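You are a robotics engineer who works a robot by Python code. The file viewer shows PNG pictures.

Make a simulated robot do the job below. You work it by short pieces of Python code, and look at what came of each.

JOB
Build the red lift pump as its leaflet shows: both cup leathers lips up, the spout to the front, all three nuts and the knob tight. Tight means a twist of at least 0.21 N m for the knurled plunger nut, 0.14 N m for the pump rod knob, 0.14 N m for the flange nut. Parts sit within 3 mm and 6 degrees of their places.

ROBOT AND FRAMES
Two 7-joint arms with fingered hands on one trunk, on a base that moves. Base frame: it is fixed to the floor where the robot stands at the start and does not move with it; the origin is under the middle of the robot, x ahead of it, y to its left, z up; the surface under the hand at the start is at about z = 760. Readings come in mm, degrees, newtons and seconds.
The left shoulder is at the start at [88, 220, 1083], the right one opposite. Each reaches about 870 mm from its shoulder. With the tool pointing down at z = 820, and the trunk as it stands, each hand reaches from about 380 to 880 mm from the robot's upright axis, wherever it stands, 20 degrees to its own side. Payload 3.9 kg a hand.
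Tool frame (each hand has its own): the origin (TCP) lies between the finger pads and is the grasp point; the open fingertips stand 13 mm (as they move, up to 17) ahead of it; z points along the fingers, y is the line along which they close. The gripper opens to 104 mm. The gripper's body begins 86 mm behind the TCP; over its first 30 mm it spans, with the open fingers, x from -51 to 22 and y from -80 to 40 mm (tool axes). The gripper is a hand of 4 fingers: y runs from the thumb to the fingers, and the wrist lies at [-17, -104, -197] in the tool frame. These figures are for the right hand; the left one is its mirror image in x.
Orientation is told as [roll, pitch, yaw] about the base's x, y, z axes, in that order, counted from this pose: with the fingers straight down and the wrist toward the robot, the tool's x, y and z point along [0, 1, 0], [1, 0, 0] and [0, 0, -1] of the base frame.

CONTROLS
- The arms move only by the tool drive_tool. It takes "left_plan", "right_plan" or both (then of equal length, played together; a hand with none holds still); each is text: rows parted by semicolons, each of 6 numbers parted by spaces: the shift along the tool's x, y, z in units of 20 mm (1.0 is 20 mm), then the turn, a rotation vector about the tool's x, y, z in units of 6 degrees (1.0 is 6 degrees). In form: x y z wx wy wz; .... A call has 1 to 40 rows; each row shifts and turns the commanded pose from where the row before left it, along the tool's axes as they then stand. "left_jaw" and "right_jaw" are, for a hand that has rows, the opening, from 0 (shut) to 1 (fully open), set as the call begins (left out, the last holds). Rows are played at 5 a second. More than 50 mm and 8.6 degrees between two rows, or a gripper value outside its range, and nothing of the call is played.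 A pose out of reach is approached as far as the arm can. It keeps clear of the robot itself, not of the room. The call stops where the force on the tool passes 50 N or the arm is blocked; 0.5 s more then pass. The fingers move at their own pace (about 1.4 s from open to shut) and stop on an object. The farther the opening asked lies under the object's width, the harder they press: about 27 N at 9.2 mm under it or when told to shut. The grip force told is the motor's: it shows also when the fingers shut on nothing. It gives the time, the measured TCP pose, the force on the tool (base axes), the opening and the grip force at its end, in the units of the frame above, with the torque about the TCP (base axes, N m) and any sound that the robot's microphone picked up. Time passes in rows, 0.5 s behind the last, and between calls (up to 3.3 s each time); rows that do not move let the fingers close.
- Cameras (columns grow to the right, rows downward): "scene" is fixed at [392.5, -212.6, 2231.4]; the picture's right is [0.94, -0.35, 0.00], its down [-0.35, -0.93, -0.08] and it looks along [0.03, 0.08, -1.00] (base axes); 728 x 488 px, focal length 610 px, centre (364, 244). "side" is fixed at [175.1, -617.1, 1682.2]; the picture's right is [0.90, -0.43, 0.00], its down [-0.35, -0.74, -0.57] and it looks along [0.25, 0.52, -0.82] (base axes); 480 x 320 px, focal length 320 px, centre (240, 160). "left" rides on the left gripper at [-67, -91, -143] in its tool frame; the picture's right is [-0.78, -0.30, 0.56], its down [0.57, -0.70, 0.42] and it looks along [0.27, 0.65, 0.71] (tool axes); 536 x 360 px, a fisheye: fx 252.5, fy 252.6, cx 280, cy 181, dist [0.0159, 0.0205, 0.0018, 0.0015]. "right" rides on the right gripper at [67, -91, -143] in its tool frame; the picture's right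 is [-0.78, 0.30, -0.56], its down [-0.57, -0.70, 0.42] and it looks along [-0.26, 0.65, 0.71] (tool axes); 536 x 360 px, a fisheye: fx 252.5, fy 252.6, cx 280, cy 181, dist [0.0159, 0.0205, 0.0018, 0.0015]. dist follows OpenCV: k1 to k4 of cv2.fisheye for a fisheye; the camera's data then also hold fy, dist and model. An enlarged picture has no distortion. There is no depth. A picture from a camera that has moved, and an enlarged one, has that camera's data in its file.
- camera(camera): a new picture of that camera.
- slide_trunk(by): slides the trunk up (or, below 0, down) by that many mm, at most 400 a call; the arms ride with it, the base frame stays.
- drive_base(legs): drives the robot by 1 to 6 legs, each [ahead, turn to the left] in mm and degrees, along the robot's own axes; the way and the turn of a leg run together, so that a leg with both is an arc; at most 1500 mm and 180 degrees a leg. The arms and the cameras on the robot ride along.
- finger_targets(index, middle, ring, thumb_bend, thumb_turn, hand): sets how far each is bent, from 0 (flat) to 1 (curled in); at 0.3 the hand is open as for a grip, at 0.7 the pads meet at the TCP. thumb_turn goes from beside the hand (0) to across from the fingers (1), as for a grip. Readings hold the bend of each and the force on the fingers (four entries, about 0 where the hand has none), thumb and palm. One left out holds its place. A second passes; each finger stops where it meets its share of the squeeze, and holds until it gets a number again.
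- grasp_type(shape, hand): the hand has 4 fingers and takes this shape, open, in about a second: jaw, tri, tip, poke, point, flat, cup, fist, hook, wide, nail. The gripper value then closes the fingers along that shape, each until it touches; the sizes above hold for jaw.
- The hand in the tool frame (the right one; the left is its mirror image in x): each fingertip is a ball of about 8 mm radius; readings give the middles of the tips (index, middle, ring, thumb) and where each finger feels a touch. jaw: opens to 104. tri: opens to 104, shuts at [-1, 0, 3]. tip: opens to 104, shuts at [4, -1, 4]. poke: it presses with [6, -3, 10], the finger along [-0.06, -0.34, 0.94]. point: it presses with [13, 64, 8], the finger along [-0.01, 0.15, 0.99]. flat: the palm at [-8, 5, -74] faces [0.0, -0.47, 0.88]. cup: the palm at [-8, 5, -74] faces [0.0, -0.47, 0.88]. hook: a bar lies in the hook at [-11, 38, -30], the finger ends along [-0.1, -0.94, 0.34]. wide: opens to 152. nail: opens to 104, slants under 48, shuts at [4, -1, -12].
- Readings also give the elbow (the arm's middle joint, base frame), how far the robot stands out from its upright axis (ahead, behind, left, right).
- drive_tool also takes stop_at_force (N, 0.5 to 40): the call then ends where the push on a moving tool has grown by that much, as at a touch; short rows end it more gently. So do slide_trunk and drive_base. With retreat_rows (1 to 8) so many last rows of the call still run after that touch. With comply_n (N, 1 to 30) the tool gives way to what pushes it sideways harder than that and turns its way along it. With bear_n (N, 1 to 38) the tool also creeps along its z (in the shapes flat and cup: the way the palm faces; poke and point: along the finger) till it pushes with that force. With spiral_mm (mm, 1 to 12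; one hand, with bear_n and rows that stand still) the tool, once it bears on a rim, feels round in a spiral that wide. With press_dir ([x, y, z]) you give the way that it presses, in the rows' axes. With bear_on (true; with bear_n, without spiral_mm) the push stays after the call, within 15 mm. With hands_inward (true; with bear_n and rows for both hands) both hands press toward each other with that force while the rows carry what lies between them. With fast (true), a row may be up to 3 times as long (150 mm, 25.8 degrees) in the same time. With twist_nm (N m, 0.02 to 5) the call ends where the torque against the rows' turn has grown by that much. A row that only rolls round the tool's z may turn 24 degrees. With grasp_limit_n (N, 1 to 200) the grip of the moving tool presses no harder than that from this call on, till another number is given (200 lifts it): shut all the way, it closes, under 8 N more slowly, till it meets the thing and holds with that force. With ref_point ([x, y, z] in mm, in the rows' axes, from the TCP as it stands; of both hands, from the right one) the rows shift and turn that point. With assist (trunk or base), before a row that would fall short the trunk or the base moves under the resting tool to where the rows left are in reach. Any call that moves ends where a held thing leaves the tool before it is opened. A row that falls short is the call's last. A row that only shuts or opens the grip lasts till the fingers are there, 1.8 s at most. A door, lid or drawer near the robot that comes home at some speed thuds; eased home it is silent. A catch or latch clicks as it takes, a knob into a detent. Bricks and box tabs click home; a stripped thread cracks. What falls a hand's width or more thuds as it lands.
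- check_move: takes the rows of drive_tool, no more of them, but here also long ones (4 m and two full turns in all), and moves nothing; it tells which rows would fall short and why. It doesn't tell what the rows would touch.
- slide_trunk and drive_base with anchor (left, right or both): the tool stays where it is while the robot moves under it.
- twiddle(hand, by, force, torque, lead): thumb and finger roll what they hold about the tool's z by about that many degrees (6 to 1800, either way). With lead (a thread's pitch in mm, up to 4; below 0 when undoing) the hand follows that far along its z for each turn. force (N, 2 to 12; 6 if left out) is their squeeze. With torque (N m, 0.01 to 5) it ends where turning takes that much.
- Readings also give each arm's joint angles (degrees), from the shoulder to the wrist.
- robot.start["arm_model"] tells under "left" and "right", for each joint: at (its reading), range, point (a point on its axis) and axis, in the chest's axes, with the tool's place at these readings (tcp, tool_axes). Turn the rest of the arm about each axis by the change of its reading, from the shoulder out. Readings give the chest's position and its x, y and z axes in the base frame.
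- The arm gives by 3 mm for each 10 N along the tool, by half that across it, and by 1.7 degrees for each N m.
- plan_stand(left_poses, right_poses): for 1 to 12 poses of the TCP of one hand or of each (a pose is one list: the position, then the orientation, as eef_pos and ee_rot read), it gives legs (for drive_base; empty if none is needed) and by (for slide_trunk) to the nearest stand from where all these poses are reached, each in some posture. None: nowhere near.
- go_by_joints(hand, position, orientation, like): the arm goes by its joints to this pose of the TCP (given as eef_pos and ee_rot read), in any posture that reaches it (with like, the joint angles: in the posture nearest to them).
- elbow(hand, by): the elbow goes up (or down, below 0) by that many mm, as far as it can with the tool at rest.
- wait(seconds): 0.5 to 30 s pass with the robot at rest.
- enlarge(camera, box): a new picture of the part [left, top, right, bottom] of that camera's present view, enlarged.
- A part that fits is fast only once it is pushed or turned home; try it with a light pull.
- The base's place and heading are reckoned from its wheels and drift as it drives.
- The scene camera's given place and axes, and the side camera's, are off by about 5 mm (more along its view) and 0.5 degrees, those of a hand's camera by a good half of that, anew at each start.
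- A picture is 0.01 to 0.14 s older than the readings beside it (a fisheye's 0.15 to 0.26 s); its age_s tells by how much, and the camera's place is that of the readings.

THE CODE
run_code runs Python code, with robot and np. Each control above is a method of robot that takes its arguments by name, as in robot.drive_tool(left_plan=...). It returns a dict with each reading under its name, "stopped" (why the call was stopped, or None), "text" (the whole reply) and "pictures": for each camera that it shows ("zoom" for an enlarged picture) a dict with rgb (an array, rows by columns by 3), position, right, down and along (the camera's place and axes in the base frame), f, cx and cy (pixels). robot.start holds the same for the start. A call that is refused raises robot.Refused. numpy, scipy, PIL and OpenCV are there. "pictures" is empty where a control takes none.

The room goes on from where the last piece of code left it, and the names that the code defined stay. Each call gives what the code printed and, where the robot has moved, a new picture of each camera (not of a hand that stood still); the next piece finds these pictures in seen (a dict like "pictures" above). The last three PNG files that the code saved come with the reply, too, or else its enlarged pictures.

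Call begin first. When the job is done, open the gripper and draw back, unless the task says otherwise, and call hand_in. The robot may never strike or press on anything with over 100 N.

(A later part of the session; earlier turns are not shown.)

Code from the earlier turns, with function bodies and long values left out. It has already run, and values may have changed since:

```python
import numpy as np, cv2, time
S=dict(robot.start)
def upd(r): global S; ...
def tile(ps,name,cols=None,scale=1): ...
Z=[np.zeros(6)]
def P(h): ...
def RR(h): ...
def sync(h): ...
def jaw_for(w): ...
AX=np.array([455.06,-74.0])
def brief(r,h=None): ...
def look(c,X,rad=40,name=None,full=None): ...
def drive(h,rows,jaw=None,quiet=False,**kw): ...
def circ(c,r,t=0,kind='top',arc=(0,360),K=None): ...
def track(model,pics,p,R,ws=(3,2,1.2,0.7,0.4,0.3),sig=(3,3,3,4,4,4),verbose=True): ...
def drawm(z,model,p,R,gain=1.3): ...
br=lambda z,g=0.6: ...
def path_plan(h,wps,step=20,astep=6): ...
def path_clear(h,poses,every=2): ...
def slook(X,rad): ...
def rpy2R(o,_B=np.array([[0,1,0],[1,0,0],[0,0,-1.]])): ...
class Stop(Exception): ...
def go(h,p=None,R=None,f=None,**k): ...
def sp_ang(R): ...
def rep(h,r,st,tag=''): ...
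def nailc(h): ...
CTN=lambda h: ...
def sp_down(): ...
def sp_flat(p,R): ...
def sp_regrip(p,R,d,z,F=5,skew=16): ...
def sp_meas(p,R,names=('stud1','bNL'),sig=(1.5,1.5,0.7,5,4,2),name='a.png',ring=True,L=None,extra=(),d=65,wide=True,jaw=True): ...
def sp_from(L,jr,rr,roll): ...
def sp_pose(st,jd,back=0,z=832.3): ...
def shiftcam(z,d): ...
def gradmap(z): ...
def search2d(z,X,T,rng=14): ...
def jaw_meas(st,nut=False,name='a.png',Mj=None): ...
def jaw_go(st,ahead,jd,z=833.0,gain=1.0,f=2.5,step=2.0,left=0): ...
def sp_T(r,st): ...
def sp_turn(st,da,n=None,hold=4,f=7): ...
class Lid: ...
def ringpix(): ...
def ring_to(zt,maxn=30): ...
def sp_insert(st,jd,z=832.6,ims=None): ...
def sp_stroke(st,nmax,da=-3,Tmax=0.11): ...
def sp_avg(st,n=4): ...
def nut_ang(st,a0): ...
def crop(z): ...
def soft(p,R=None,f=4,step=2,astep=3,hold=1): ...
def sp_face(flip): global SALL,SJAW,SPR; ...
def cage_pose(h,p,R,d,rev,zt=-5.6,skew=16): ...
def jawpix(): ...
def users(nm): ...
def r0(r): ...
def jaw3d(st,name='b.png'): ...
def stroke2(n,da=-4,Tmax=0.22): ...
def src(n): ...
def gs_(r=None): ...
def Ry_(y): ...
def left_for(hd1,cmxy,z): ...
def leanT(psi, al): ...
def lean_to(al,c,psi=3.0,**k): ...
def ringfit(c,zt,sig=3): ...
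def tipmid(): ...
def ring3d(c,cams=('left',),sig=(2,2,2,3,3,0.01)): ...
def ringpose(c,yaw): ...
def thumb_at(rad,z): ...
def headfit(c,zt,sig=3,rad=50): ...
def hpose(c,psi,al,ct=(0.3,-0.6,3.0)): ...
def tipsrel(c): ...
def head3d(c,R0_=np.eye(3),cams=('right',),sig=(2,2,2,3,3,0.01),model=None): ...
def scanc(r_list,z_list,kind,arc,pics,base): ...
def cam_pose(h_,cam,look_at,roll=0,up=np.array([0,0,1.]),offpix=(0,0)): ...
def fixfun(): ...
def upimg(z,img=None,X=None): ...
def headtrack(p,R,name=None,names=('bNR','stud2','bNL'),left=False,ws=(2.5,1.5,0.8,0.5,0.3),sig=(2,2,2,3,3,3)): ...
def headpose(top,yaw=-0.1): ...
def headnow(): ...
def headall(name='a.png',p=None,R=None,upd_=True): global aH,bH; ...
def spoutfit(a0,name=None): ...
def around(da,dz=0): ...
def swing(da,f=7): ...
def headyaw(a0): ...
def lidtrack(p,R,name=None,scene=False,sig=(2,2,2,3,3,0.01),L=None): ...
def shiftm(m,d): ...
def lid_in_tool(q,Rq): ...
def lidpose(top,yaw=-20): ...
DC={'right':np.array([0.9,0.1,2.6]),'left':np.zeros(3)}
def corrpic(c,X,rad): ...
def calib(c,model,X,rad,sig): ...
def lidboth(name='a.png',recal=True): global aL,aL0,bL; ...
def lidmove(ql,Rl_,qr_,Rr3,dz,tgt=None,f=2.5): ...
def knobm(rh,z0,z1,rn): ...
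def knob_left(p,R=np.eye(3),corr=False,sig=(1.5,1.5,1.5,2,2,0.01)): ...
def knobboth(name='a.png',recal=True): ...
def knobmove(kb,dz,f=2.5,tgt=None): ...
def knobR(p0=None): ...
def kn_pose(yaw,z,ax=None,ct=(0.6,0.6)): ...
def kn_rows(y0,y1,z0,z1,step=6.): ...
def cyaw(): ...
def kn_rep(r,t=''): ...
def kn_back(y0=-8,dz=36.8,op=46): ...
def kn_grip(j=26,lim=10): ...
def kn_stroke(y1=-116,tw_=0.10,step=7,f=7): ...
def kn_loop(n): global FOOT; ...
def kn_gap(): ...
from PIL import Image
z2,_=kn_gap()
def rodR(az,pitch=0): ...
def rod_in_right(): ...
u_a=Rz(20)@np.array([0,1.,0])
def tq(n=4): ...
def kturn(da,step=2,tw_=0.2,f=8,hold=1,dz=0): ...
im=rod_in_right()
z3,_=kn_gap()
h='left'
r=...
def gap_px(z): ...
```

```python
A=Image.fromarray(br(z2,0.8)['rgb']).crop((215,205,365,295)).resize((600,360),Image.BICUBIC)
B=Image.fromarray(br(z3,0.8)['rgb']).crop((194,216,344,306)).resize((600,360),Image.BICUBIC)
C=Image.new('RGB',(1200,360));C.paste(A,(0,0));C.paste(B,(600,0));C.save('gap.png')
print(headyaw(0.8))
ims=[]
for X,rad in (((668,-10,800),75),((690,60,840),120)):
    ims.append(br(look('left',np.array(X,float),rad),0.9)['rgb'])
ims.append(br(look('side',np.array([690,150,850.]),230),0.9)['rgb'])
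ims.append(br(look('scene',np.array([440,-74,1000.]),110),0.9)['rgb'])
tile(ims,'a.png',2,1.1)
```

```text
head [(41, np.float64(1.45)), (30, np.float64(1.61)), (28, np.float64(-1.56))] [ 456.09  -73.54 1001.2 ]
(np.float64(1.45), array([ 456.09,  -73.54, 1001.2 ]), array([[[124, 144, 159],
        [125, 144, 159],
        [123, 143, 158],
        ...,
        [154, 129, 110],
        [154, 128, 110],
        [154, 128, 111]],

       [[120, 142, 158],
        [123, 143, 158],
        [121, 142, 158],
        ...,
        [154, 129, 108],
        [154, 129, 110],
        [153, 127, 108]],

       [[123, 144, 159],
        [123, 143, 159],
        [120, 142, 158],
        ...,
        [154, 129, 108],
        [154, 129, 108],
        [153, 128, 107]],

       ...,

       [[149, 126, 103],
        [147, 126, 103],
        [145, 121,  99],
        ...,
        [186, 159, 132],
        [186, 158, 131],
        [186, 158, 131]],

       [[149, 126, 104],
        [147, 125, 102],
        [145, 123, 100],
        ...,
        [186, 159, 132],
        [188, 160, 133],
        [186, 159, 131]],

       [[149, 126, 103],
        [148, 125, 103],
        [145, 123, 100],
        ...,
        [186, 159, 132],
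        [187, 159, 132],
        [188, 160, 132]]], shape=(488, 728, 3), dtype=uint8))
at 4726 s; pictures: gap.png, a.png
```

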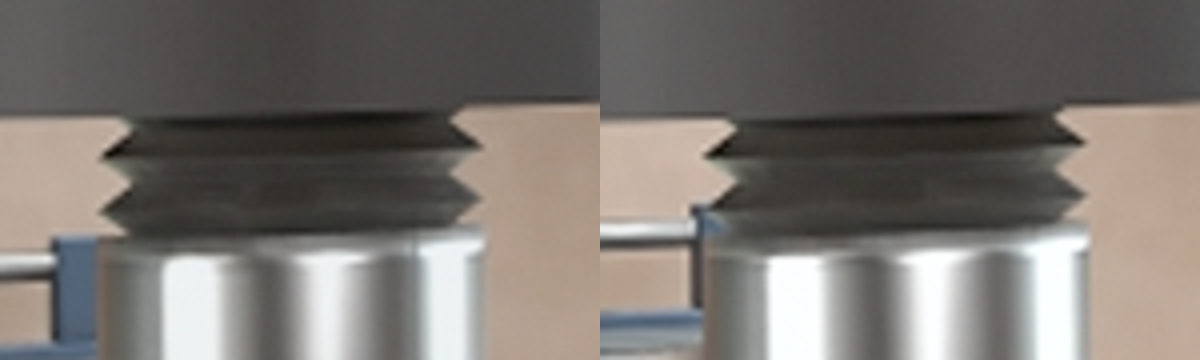

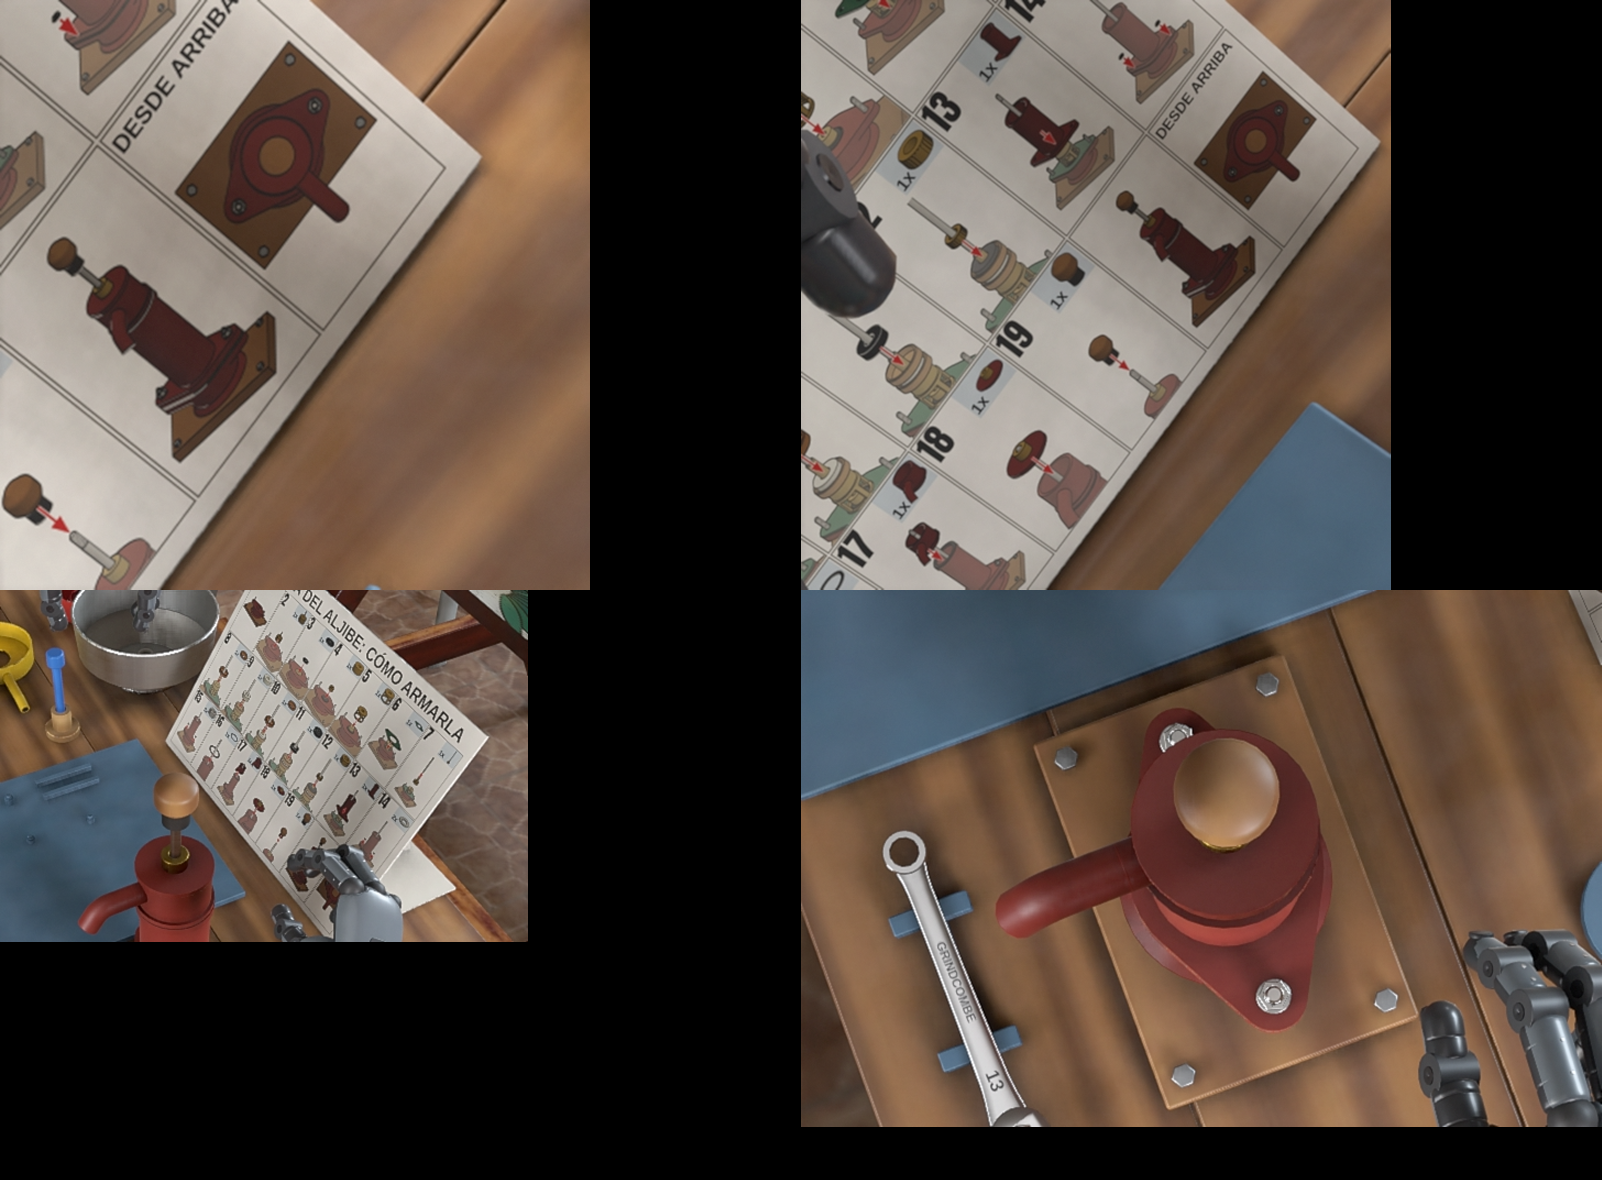

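```python
def vcyl(z0,z1,r,K=14): return [{'kind':'cyl','c0':np.array([0,0,z0*1.]),'c1':np.array([0,0,z1*1.]),'r':r,'K':K}]
ims=[]
for c in ('right','left','side'):
    z=look(c,np.array([454.5,-74,985.]),70);out={}
    for nm,m in (('lid',[circ((0,0,1006.2),38.3,kind='top',K=90)]),('bush',[circ((0,0,1020.2),12.9,kind='top',K=40)]),('cylrim',[circ((0,0,950.8),39.9,kind='near',K=60)]),('barrel',vcyl(905,935,37.0))):
        q,_=track(m,[z],np.array([454.5,-74,0.])+(DC[c] if c in DC else 0),np.eye(3),sig=(2,2,0.05,0.001,0.001,0.001),ws=(2.5,1.5,0.8,0.5,0.3),verbose=False);out[nm]=(np.round(q[:2],1),LASTINL)
    print(c,out);ims.append(br(z,0.7)['rgb'])
zt=slook([454.5,-74,1006],60)
q,_=track([circ((0,0,0),38.3,kind='top',K=90)],[zt],np.array([454.3,-74,1006.2]),np.eye(3),sig=(2,2,0.05,0.01,0.01,0.01),ws=(2,1.2,0.7,0.4,0.3),verbose=False);print('scene lid',q,LASTINL)
ims.append(drawm(br(zt,0.7),[circ((0,0,0),38.3,kind='top',K=90)],q,np.eye(3)))
print(spoutfit(1.0)[0] if True else '')
tile(ims,'a.png',2,1.1)
```

```text
right {'lid': (array([452.4, -75.9]), 57), 'bush': (array([452.5, -77.9]), 24), 'cylrim': (array([455.2, -69.3]), 20), 'barrel': (array([455.3, -68.4]), 26)}
left {'lid': (array([453.6, -74.7]), 64), 'bush': (array([453.4, -74.5]), 17), 'cylrim': (array([455.2, -76.1]), 9), 'barrel': (array([453. , -72.2]), 10)}
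side {'lid': (array([450.4, -76.2]), 53), 'bush': (array([450.8, -76. ]), 19), 'cylrim': (array([453. , -73.2]), 18), 'barrel': (array([454.5, -70.7]), 15)}
scene lid [ 453.37  -74.48 1006.2 ] 56
spout [(28, np.float64(0.61)), (13, np.float64(0.94)), (10, np.float64(-2.13)), (6, np.float64(7.33)), (6, np.float64(-5.16))]
0.61
at 4726 s; pictures: a.png
```

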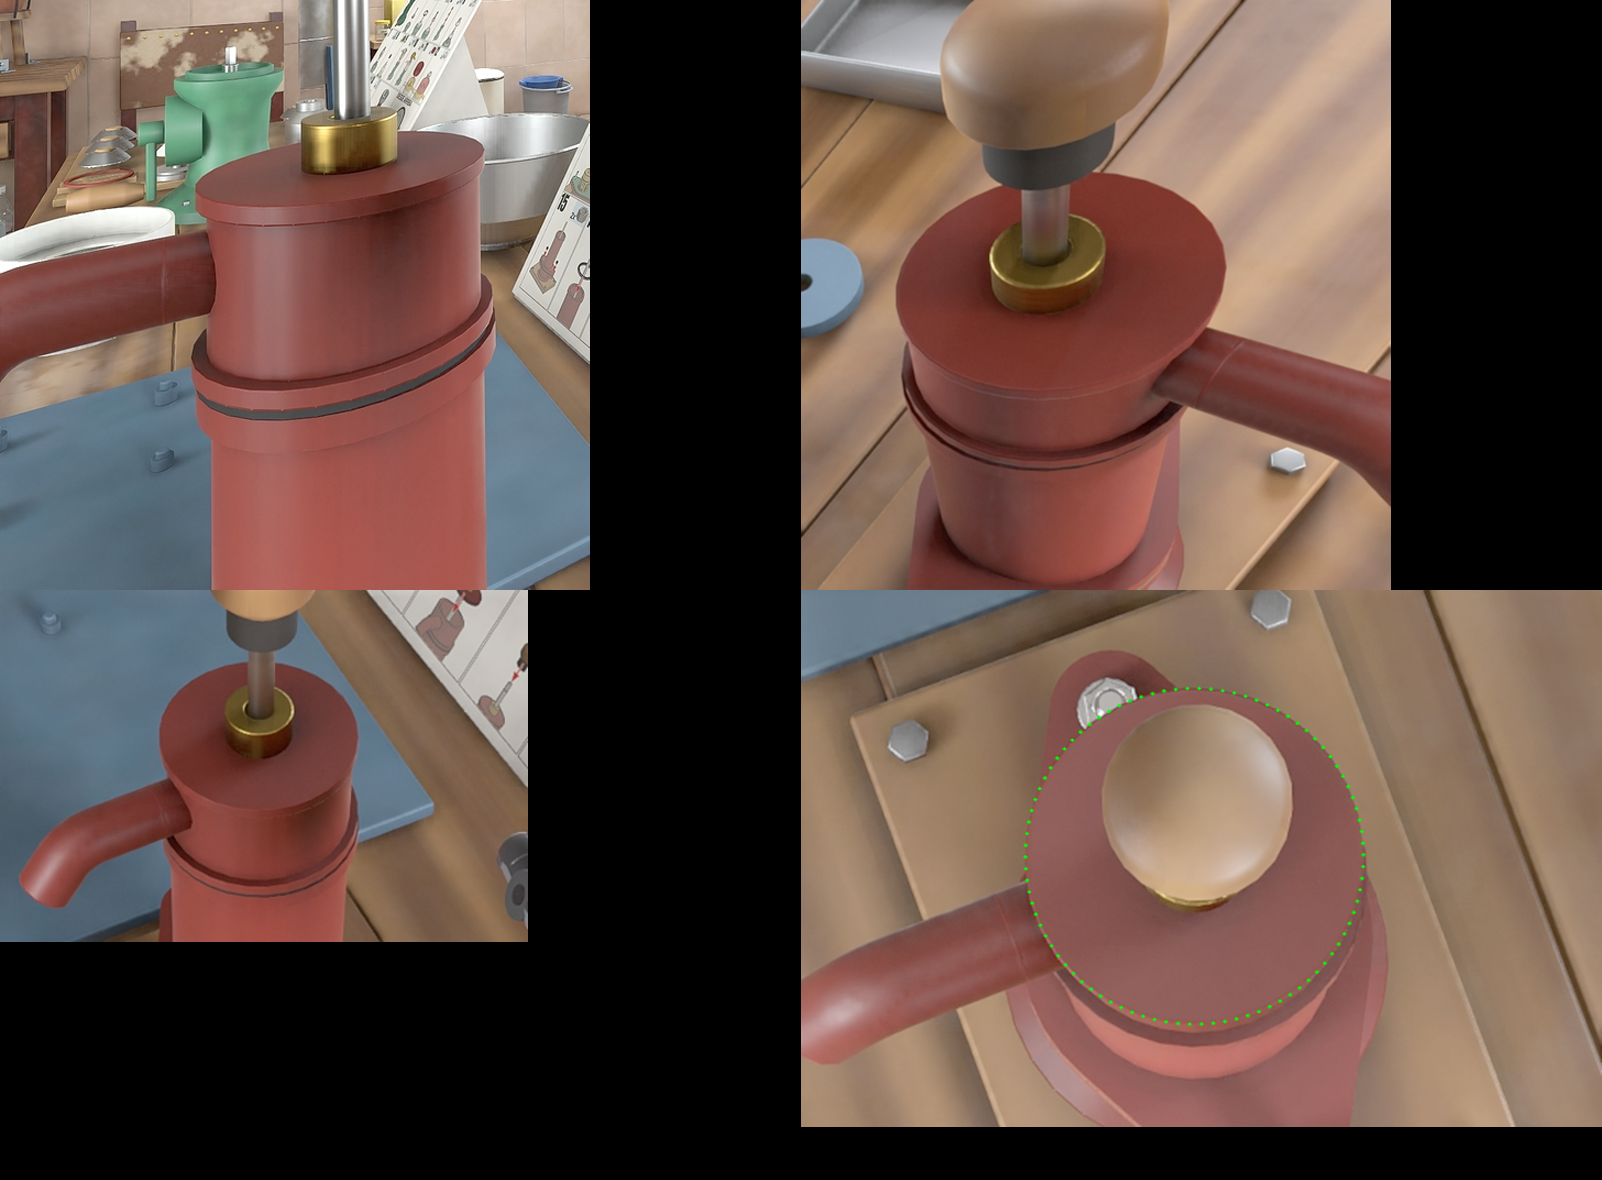

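```python
import cv2
def straight(c,zc=930,rad=115,ztop=1030,zbot=830,s=5):
    z=look(c,np.array([454.5,-74,zc*1.]),rad);C=np.array(z['position']);d=np.r_[AX[:2]-C[:2],0];D=np.linalg.norm(d);d/=D;u=np.array([d[1],-d[0],0])
    us=np.arange(-55*s,55*s+1)/s;zs=ztop-np.arange(0,(ztop-zbot)*s+1)/s
    U,Zz=np.meshgrid(us,zs);X=np.r_[AX[:2],0]+U[...,None]*u+Zz[...,None]*np.array([0,0,1.])-C
    a=X@np.array(z['along']);px=z['cx']+z['f']*(X@np.array(z['right']))/a;py=z['cy']+z['f']*(X@np.array(z['down']))/a
    im=cv2.remap(z['rgb'],px.astype(np.float32),py.astype(np.float32),cv2.INTER_CUBIC)
    print(c,'cam',np.round(C),'u',np.round(u,2),'D',round(D));return im,us,zs
outs=[]
for c in ('right','left'):
    im,us,zs=straight(c,960,85,1030,890,5);im=(255*(im/255.)**0.75).astype(np.uint8).copy()
    for k in (-40,-35,0,35,40): im[::6,int((k+55)*5)]=(0,255,0)
    outs.append(im)
Image.fromarray(np.hstack(outs)).resize((int(551*2*1.4),int(701*1.4)),Image.BICUBIC).save('a.png')
```

```text
right cam [ 414. -325. 1070.] u [ 0.99 -0.16  0.  ] D 254
left cam [ 359.   87. 1289.] u [-0.86 -0.51  0.  ] D 187
at 4726 s; pictures: a.png
```

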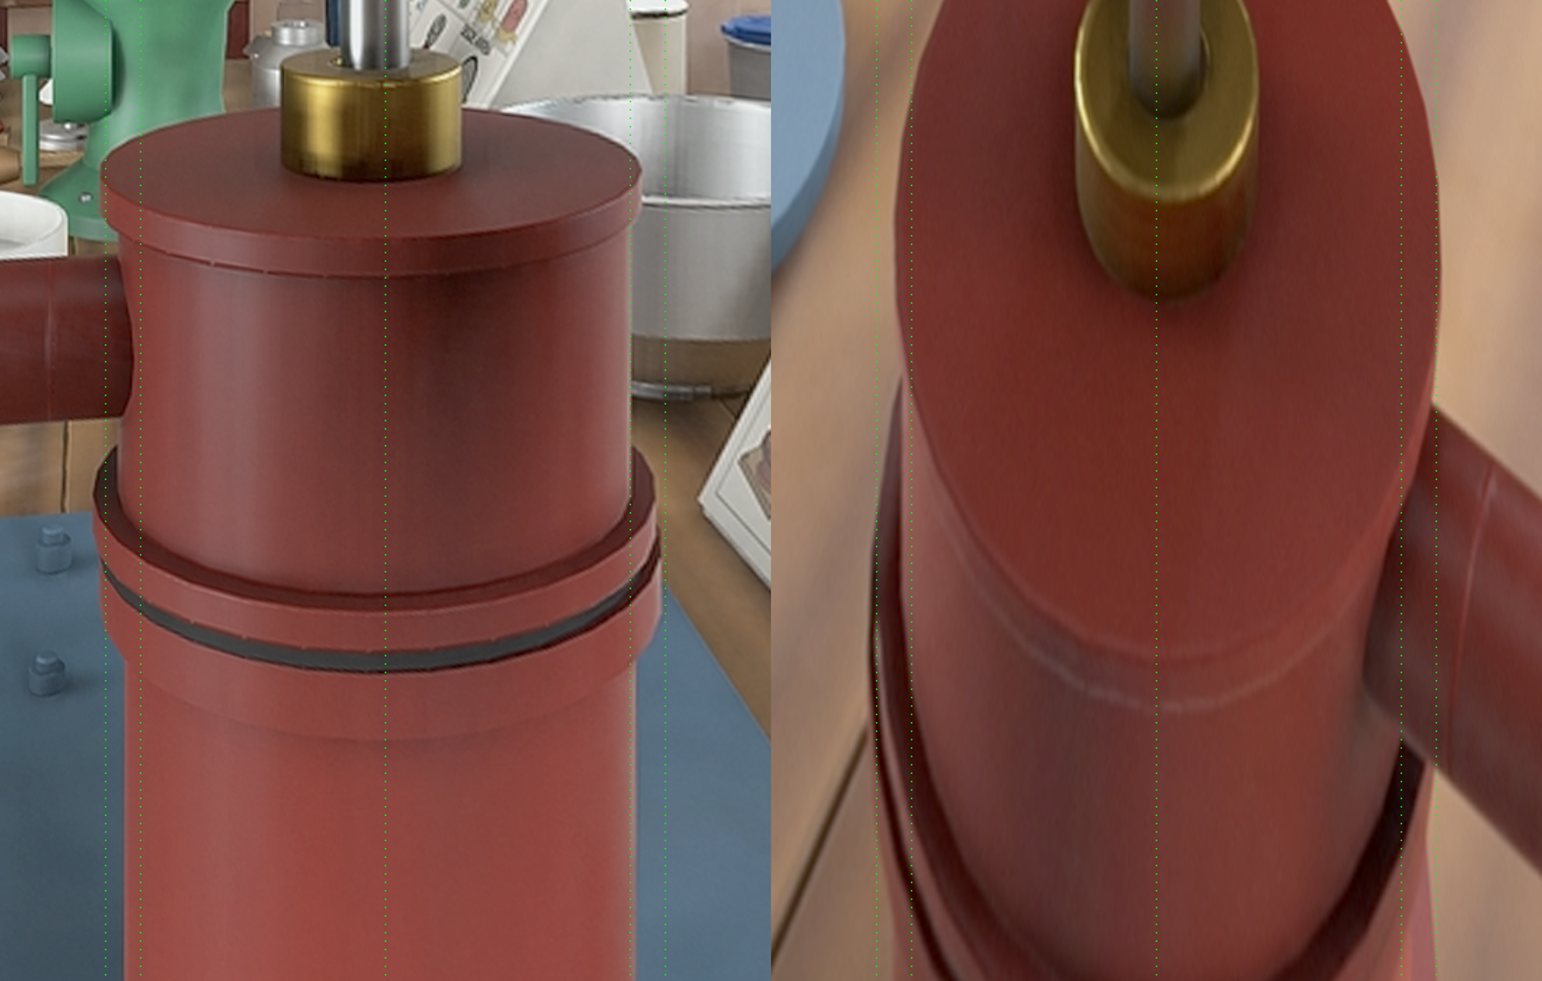

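```python
h='right'
try:
    rows,poses=path_plan(h,[((530,-290,1100),RR(h))],15,5);path_clear(h,poses,4)
    r=drive(h,rows+Z,quiet=True,stop_at_force=6);brief(r,h)
    r=drive(h,Z*4,jaw=1.0,quiet=True,grasp_limit_n=200);brief(r,h)
    h='left'
    rows,poses=path_plan(h,[((470,230,1170),RR(h))],15,5);path_clear(h,poses,4)
    r=drive(h,rows+Z,jaw=1.0,quiet=True,stop_at_force=6,grasp_limit_n=200);brief(r,h)
except Stop as e: print('STOP',e)
r=robot.wait(seconds=3);upd(r)
a=robot.start['pictures'];s1=robot.camera(camera='scene')['pictures']['scene']['rgb'];s2=robot.camera(camera='side')['pictures']['side']['rgb']
top=np.hstack([a['scene']['rgb'],s1]);bot=np.hstack([cv2.resize(a['side']['rgb'],(728,485),interpolation=cv2.INTER_CUBIC),cv2.resize(s2,(728,485),interpolation=cv2.INTER_CUBIC)])
Image.fromarray(np.vstack([top,bot])).save('a.png')
```

```text
0 [ 32.  28.   8.  63. 117. -79. -45.] 0.0 [(174, 'palm', 'rod'), (175, 'wrist', 'head')]
4 [ 36.  33.  11.  57. 118. -84. -45.] 0.0 [(200, 'wrist', 'head'), (202, 'wrist', 'spout')]
8 [ 42.  38.  13.  46. 119. -91. -45.] 0.0 [(227, 'wrist', 'head'), (233, 'wrist', 'spout')]
R pos [ 532.4 -289.4 1099.9] rot [ 55.5 -45.6  28.8] F [-0.3  0.6  0. ] T [-0.01 -0.02  0.  ] w 30.5 gf 0.1 t 4731.8
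  extra {'stops so far': '2, the hardest at 74 N'}
R pos [ 532.3 -289.2 1099.9] rot [ 55.5 -45.6  28.8] F [ 0.04 -0.06 -0.11] T [-0.03  0.01 -0.06] w 96.4 gf 0.0 t 4737.5
  extra {'stops so far': '2, the hardest at 74 N'}
0 [ 63.  68. -49. 119.  67. -72.  45.] 0.0 [(231, 'palm', 'rod'), (265, 'cam', 'rod')]
4 [ 60.  76. -45. 119.  73. -69.  38.] 0.0 [(281, 'palm', 'rod'), (307, 'cam', 'rod')]
7 [ 58.  82. -42. 118.  79. -67.  32.] 0.0 [(319, 'palm', 'rod'), (337, 'palm', 'leaflet')]
L pos [ 470.7  230.3 1172.6] rot [  0.3   0.  -20.1] F [ 0.2 -0.5  0. ] T [ 0.05 -0.01  0.  ] w 101.6 gf 0.1 t 4743.3
  extra {'stops so far': '2, the hardest at 74 N'}
at 4747 s; pictures: scene, right, left, side, a.png
```

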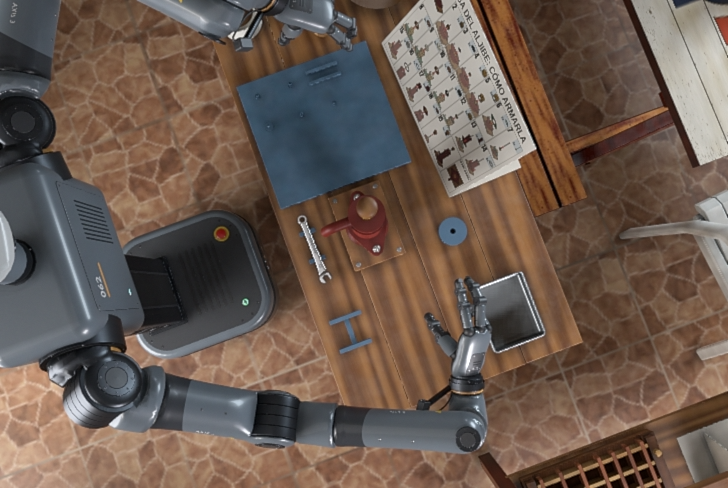

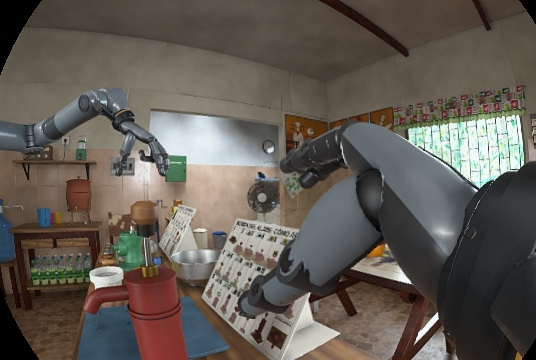

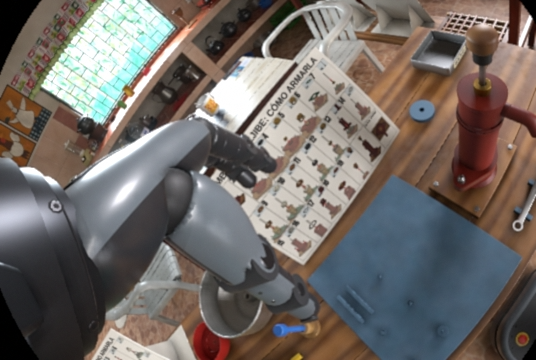

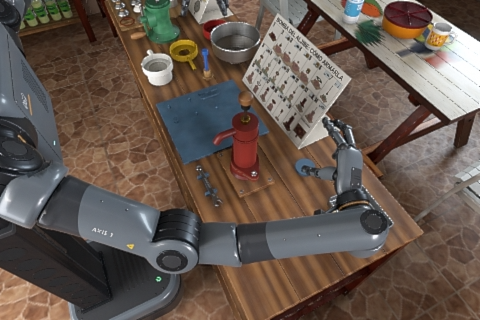

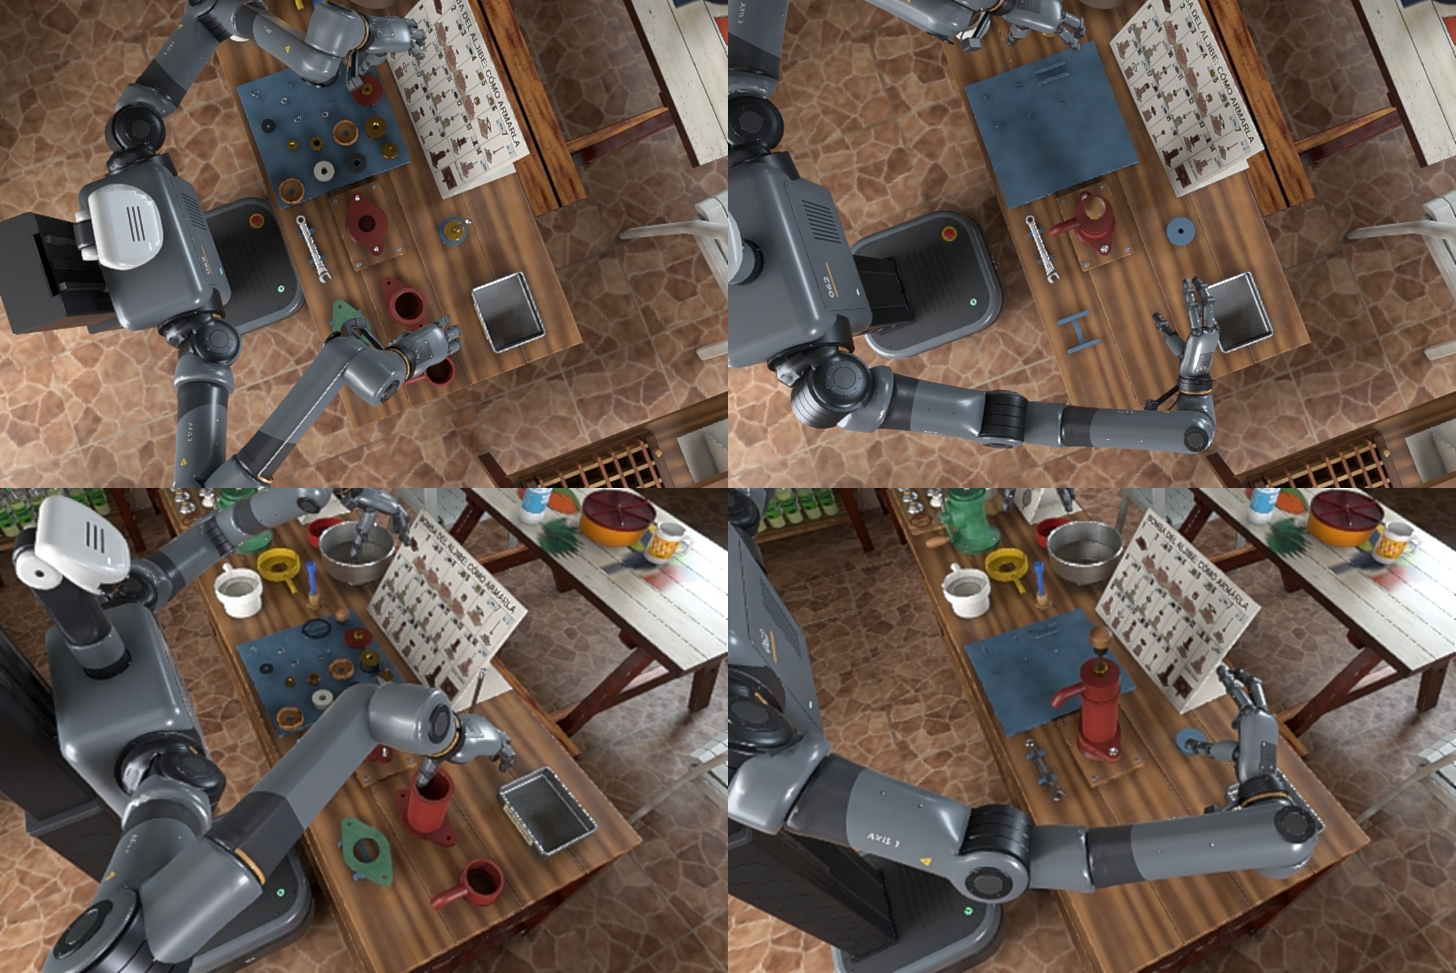

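```python
A=a['scene']['rgb'];box=(370,0,560,215)
ia=Image.fromarray(A).crop(box).resize((760,860),Image.BICUBIC);ib=Image.fromarray(s1).crop(box).resize((760,860),Image.BICUBIC)
C=Image.new('RGB',(1520,860));C.paste(ia,(0,0));C.paste(ib,(760,0));C.save('a.png')
ga=cv2.cvtColor(A,cv2.COLOR_RGB2GRAY).astype(np.float32);gb=cv2.cvtColor(s1,cv2.COLOR_RGB2GRAY).astype(np.float32)
for nm,(x,y) in (('leaflet right low',(452,176)),('leaflet right top',(508,138)),('leaflet mid',(470,85)),('leaflet left',(445,25)),('spanner',(314,248)),('tray',(530,330)),('mat corner',(243,90))):
    t=ga[y-14:y+15,x-14:x+15];w=gb[max(0,y-28):y+29,x-28:x+29];m=cv2.matchTemplate(w,t,cv2.TM_CCOEFF_NORMED);_,v,_,l=cv2.minMaxLoc(m)
    print(nm,'shift px',l[0]-14,l[1]-(y-14-max(0,y-28)),round(v,2))
```

```text
leaflet right low shift px 6 -2 0.94
leaflet right top shift px 6 -4 0.89
leaflet mid shift px 3 -3 0.92
leaflet left shift px 1 -2 0.92
spanner shift px 1 0 0.94
tray shift px 0 0 0.95
mat corner shift px 0 0 0.89
at 4747 s; pictures: a.png
```

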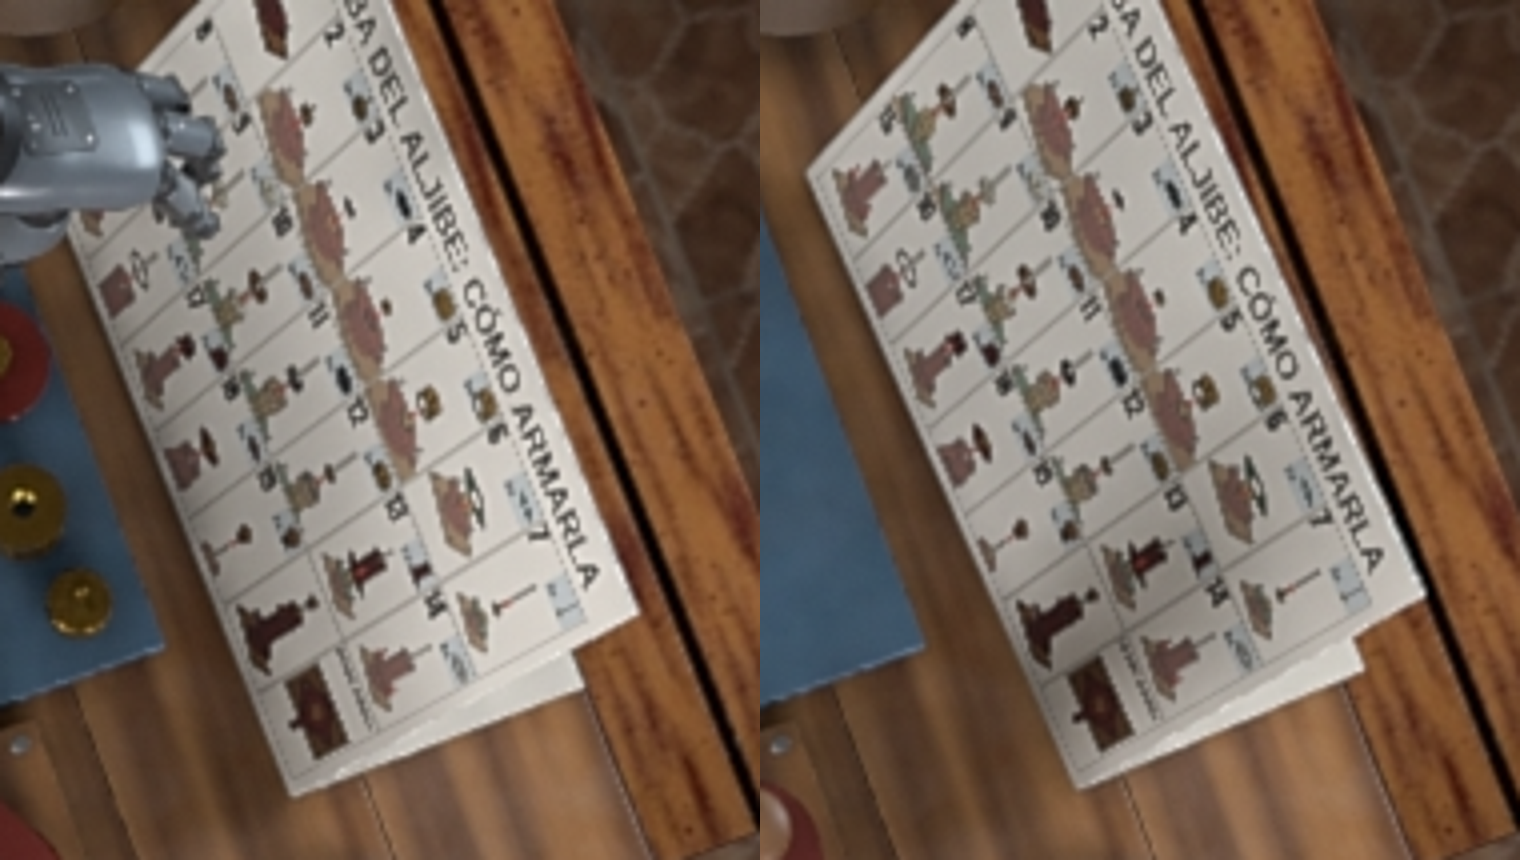

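Request:
hand_in()

```text
Handed in.
```

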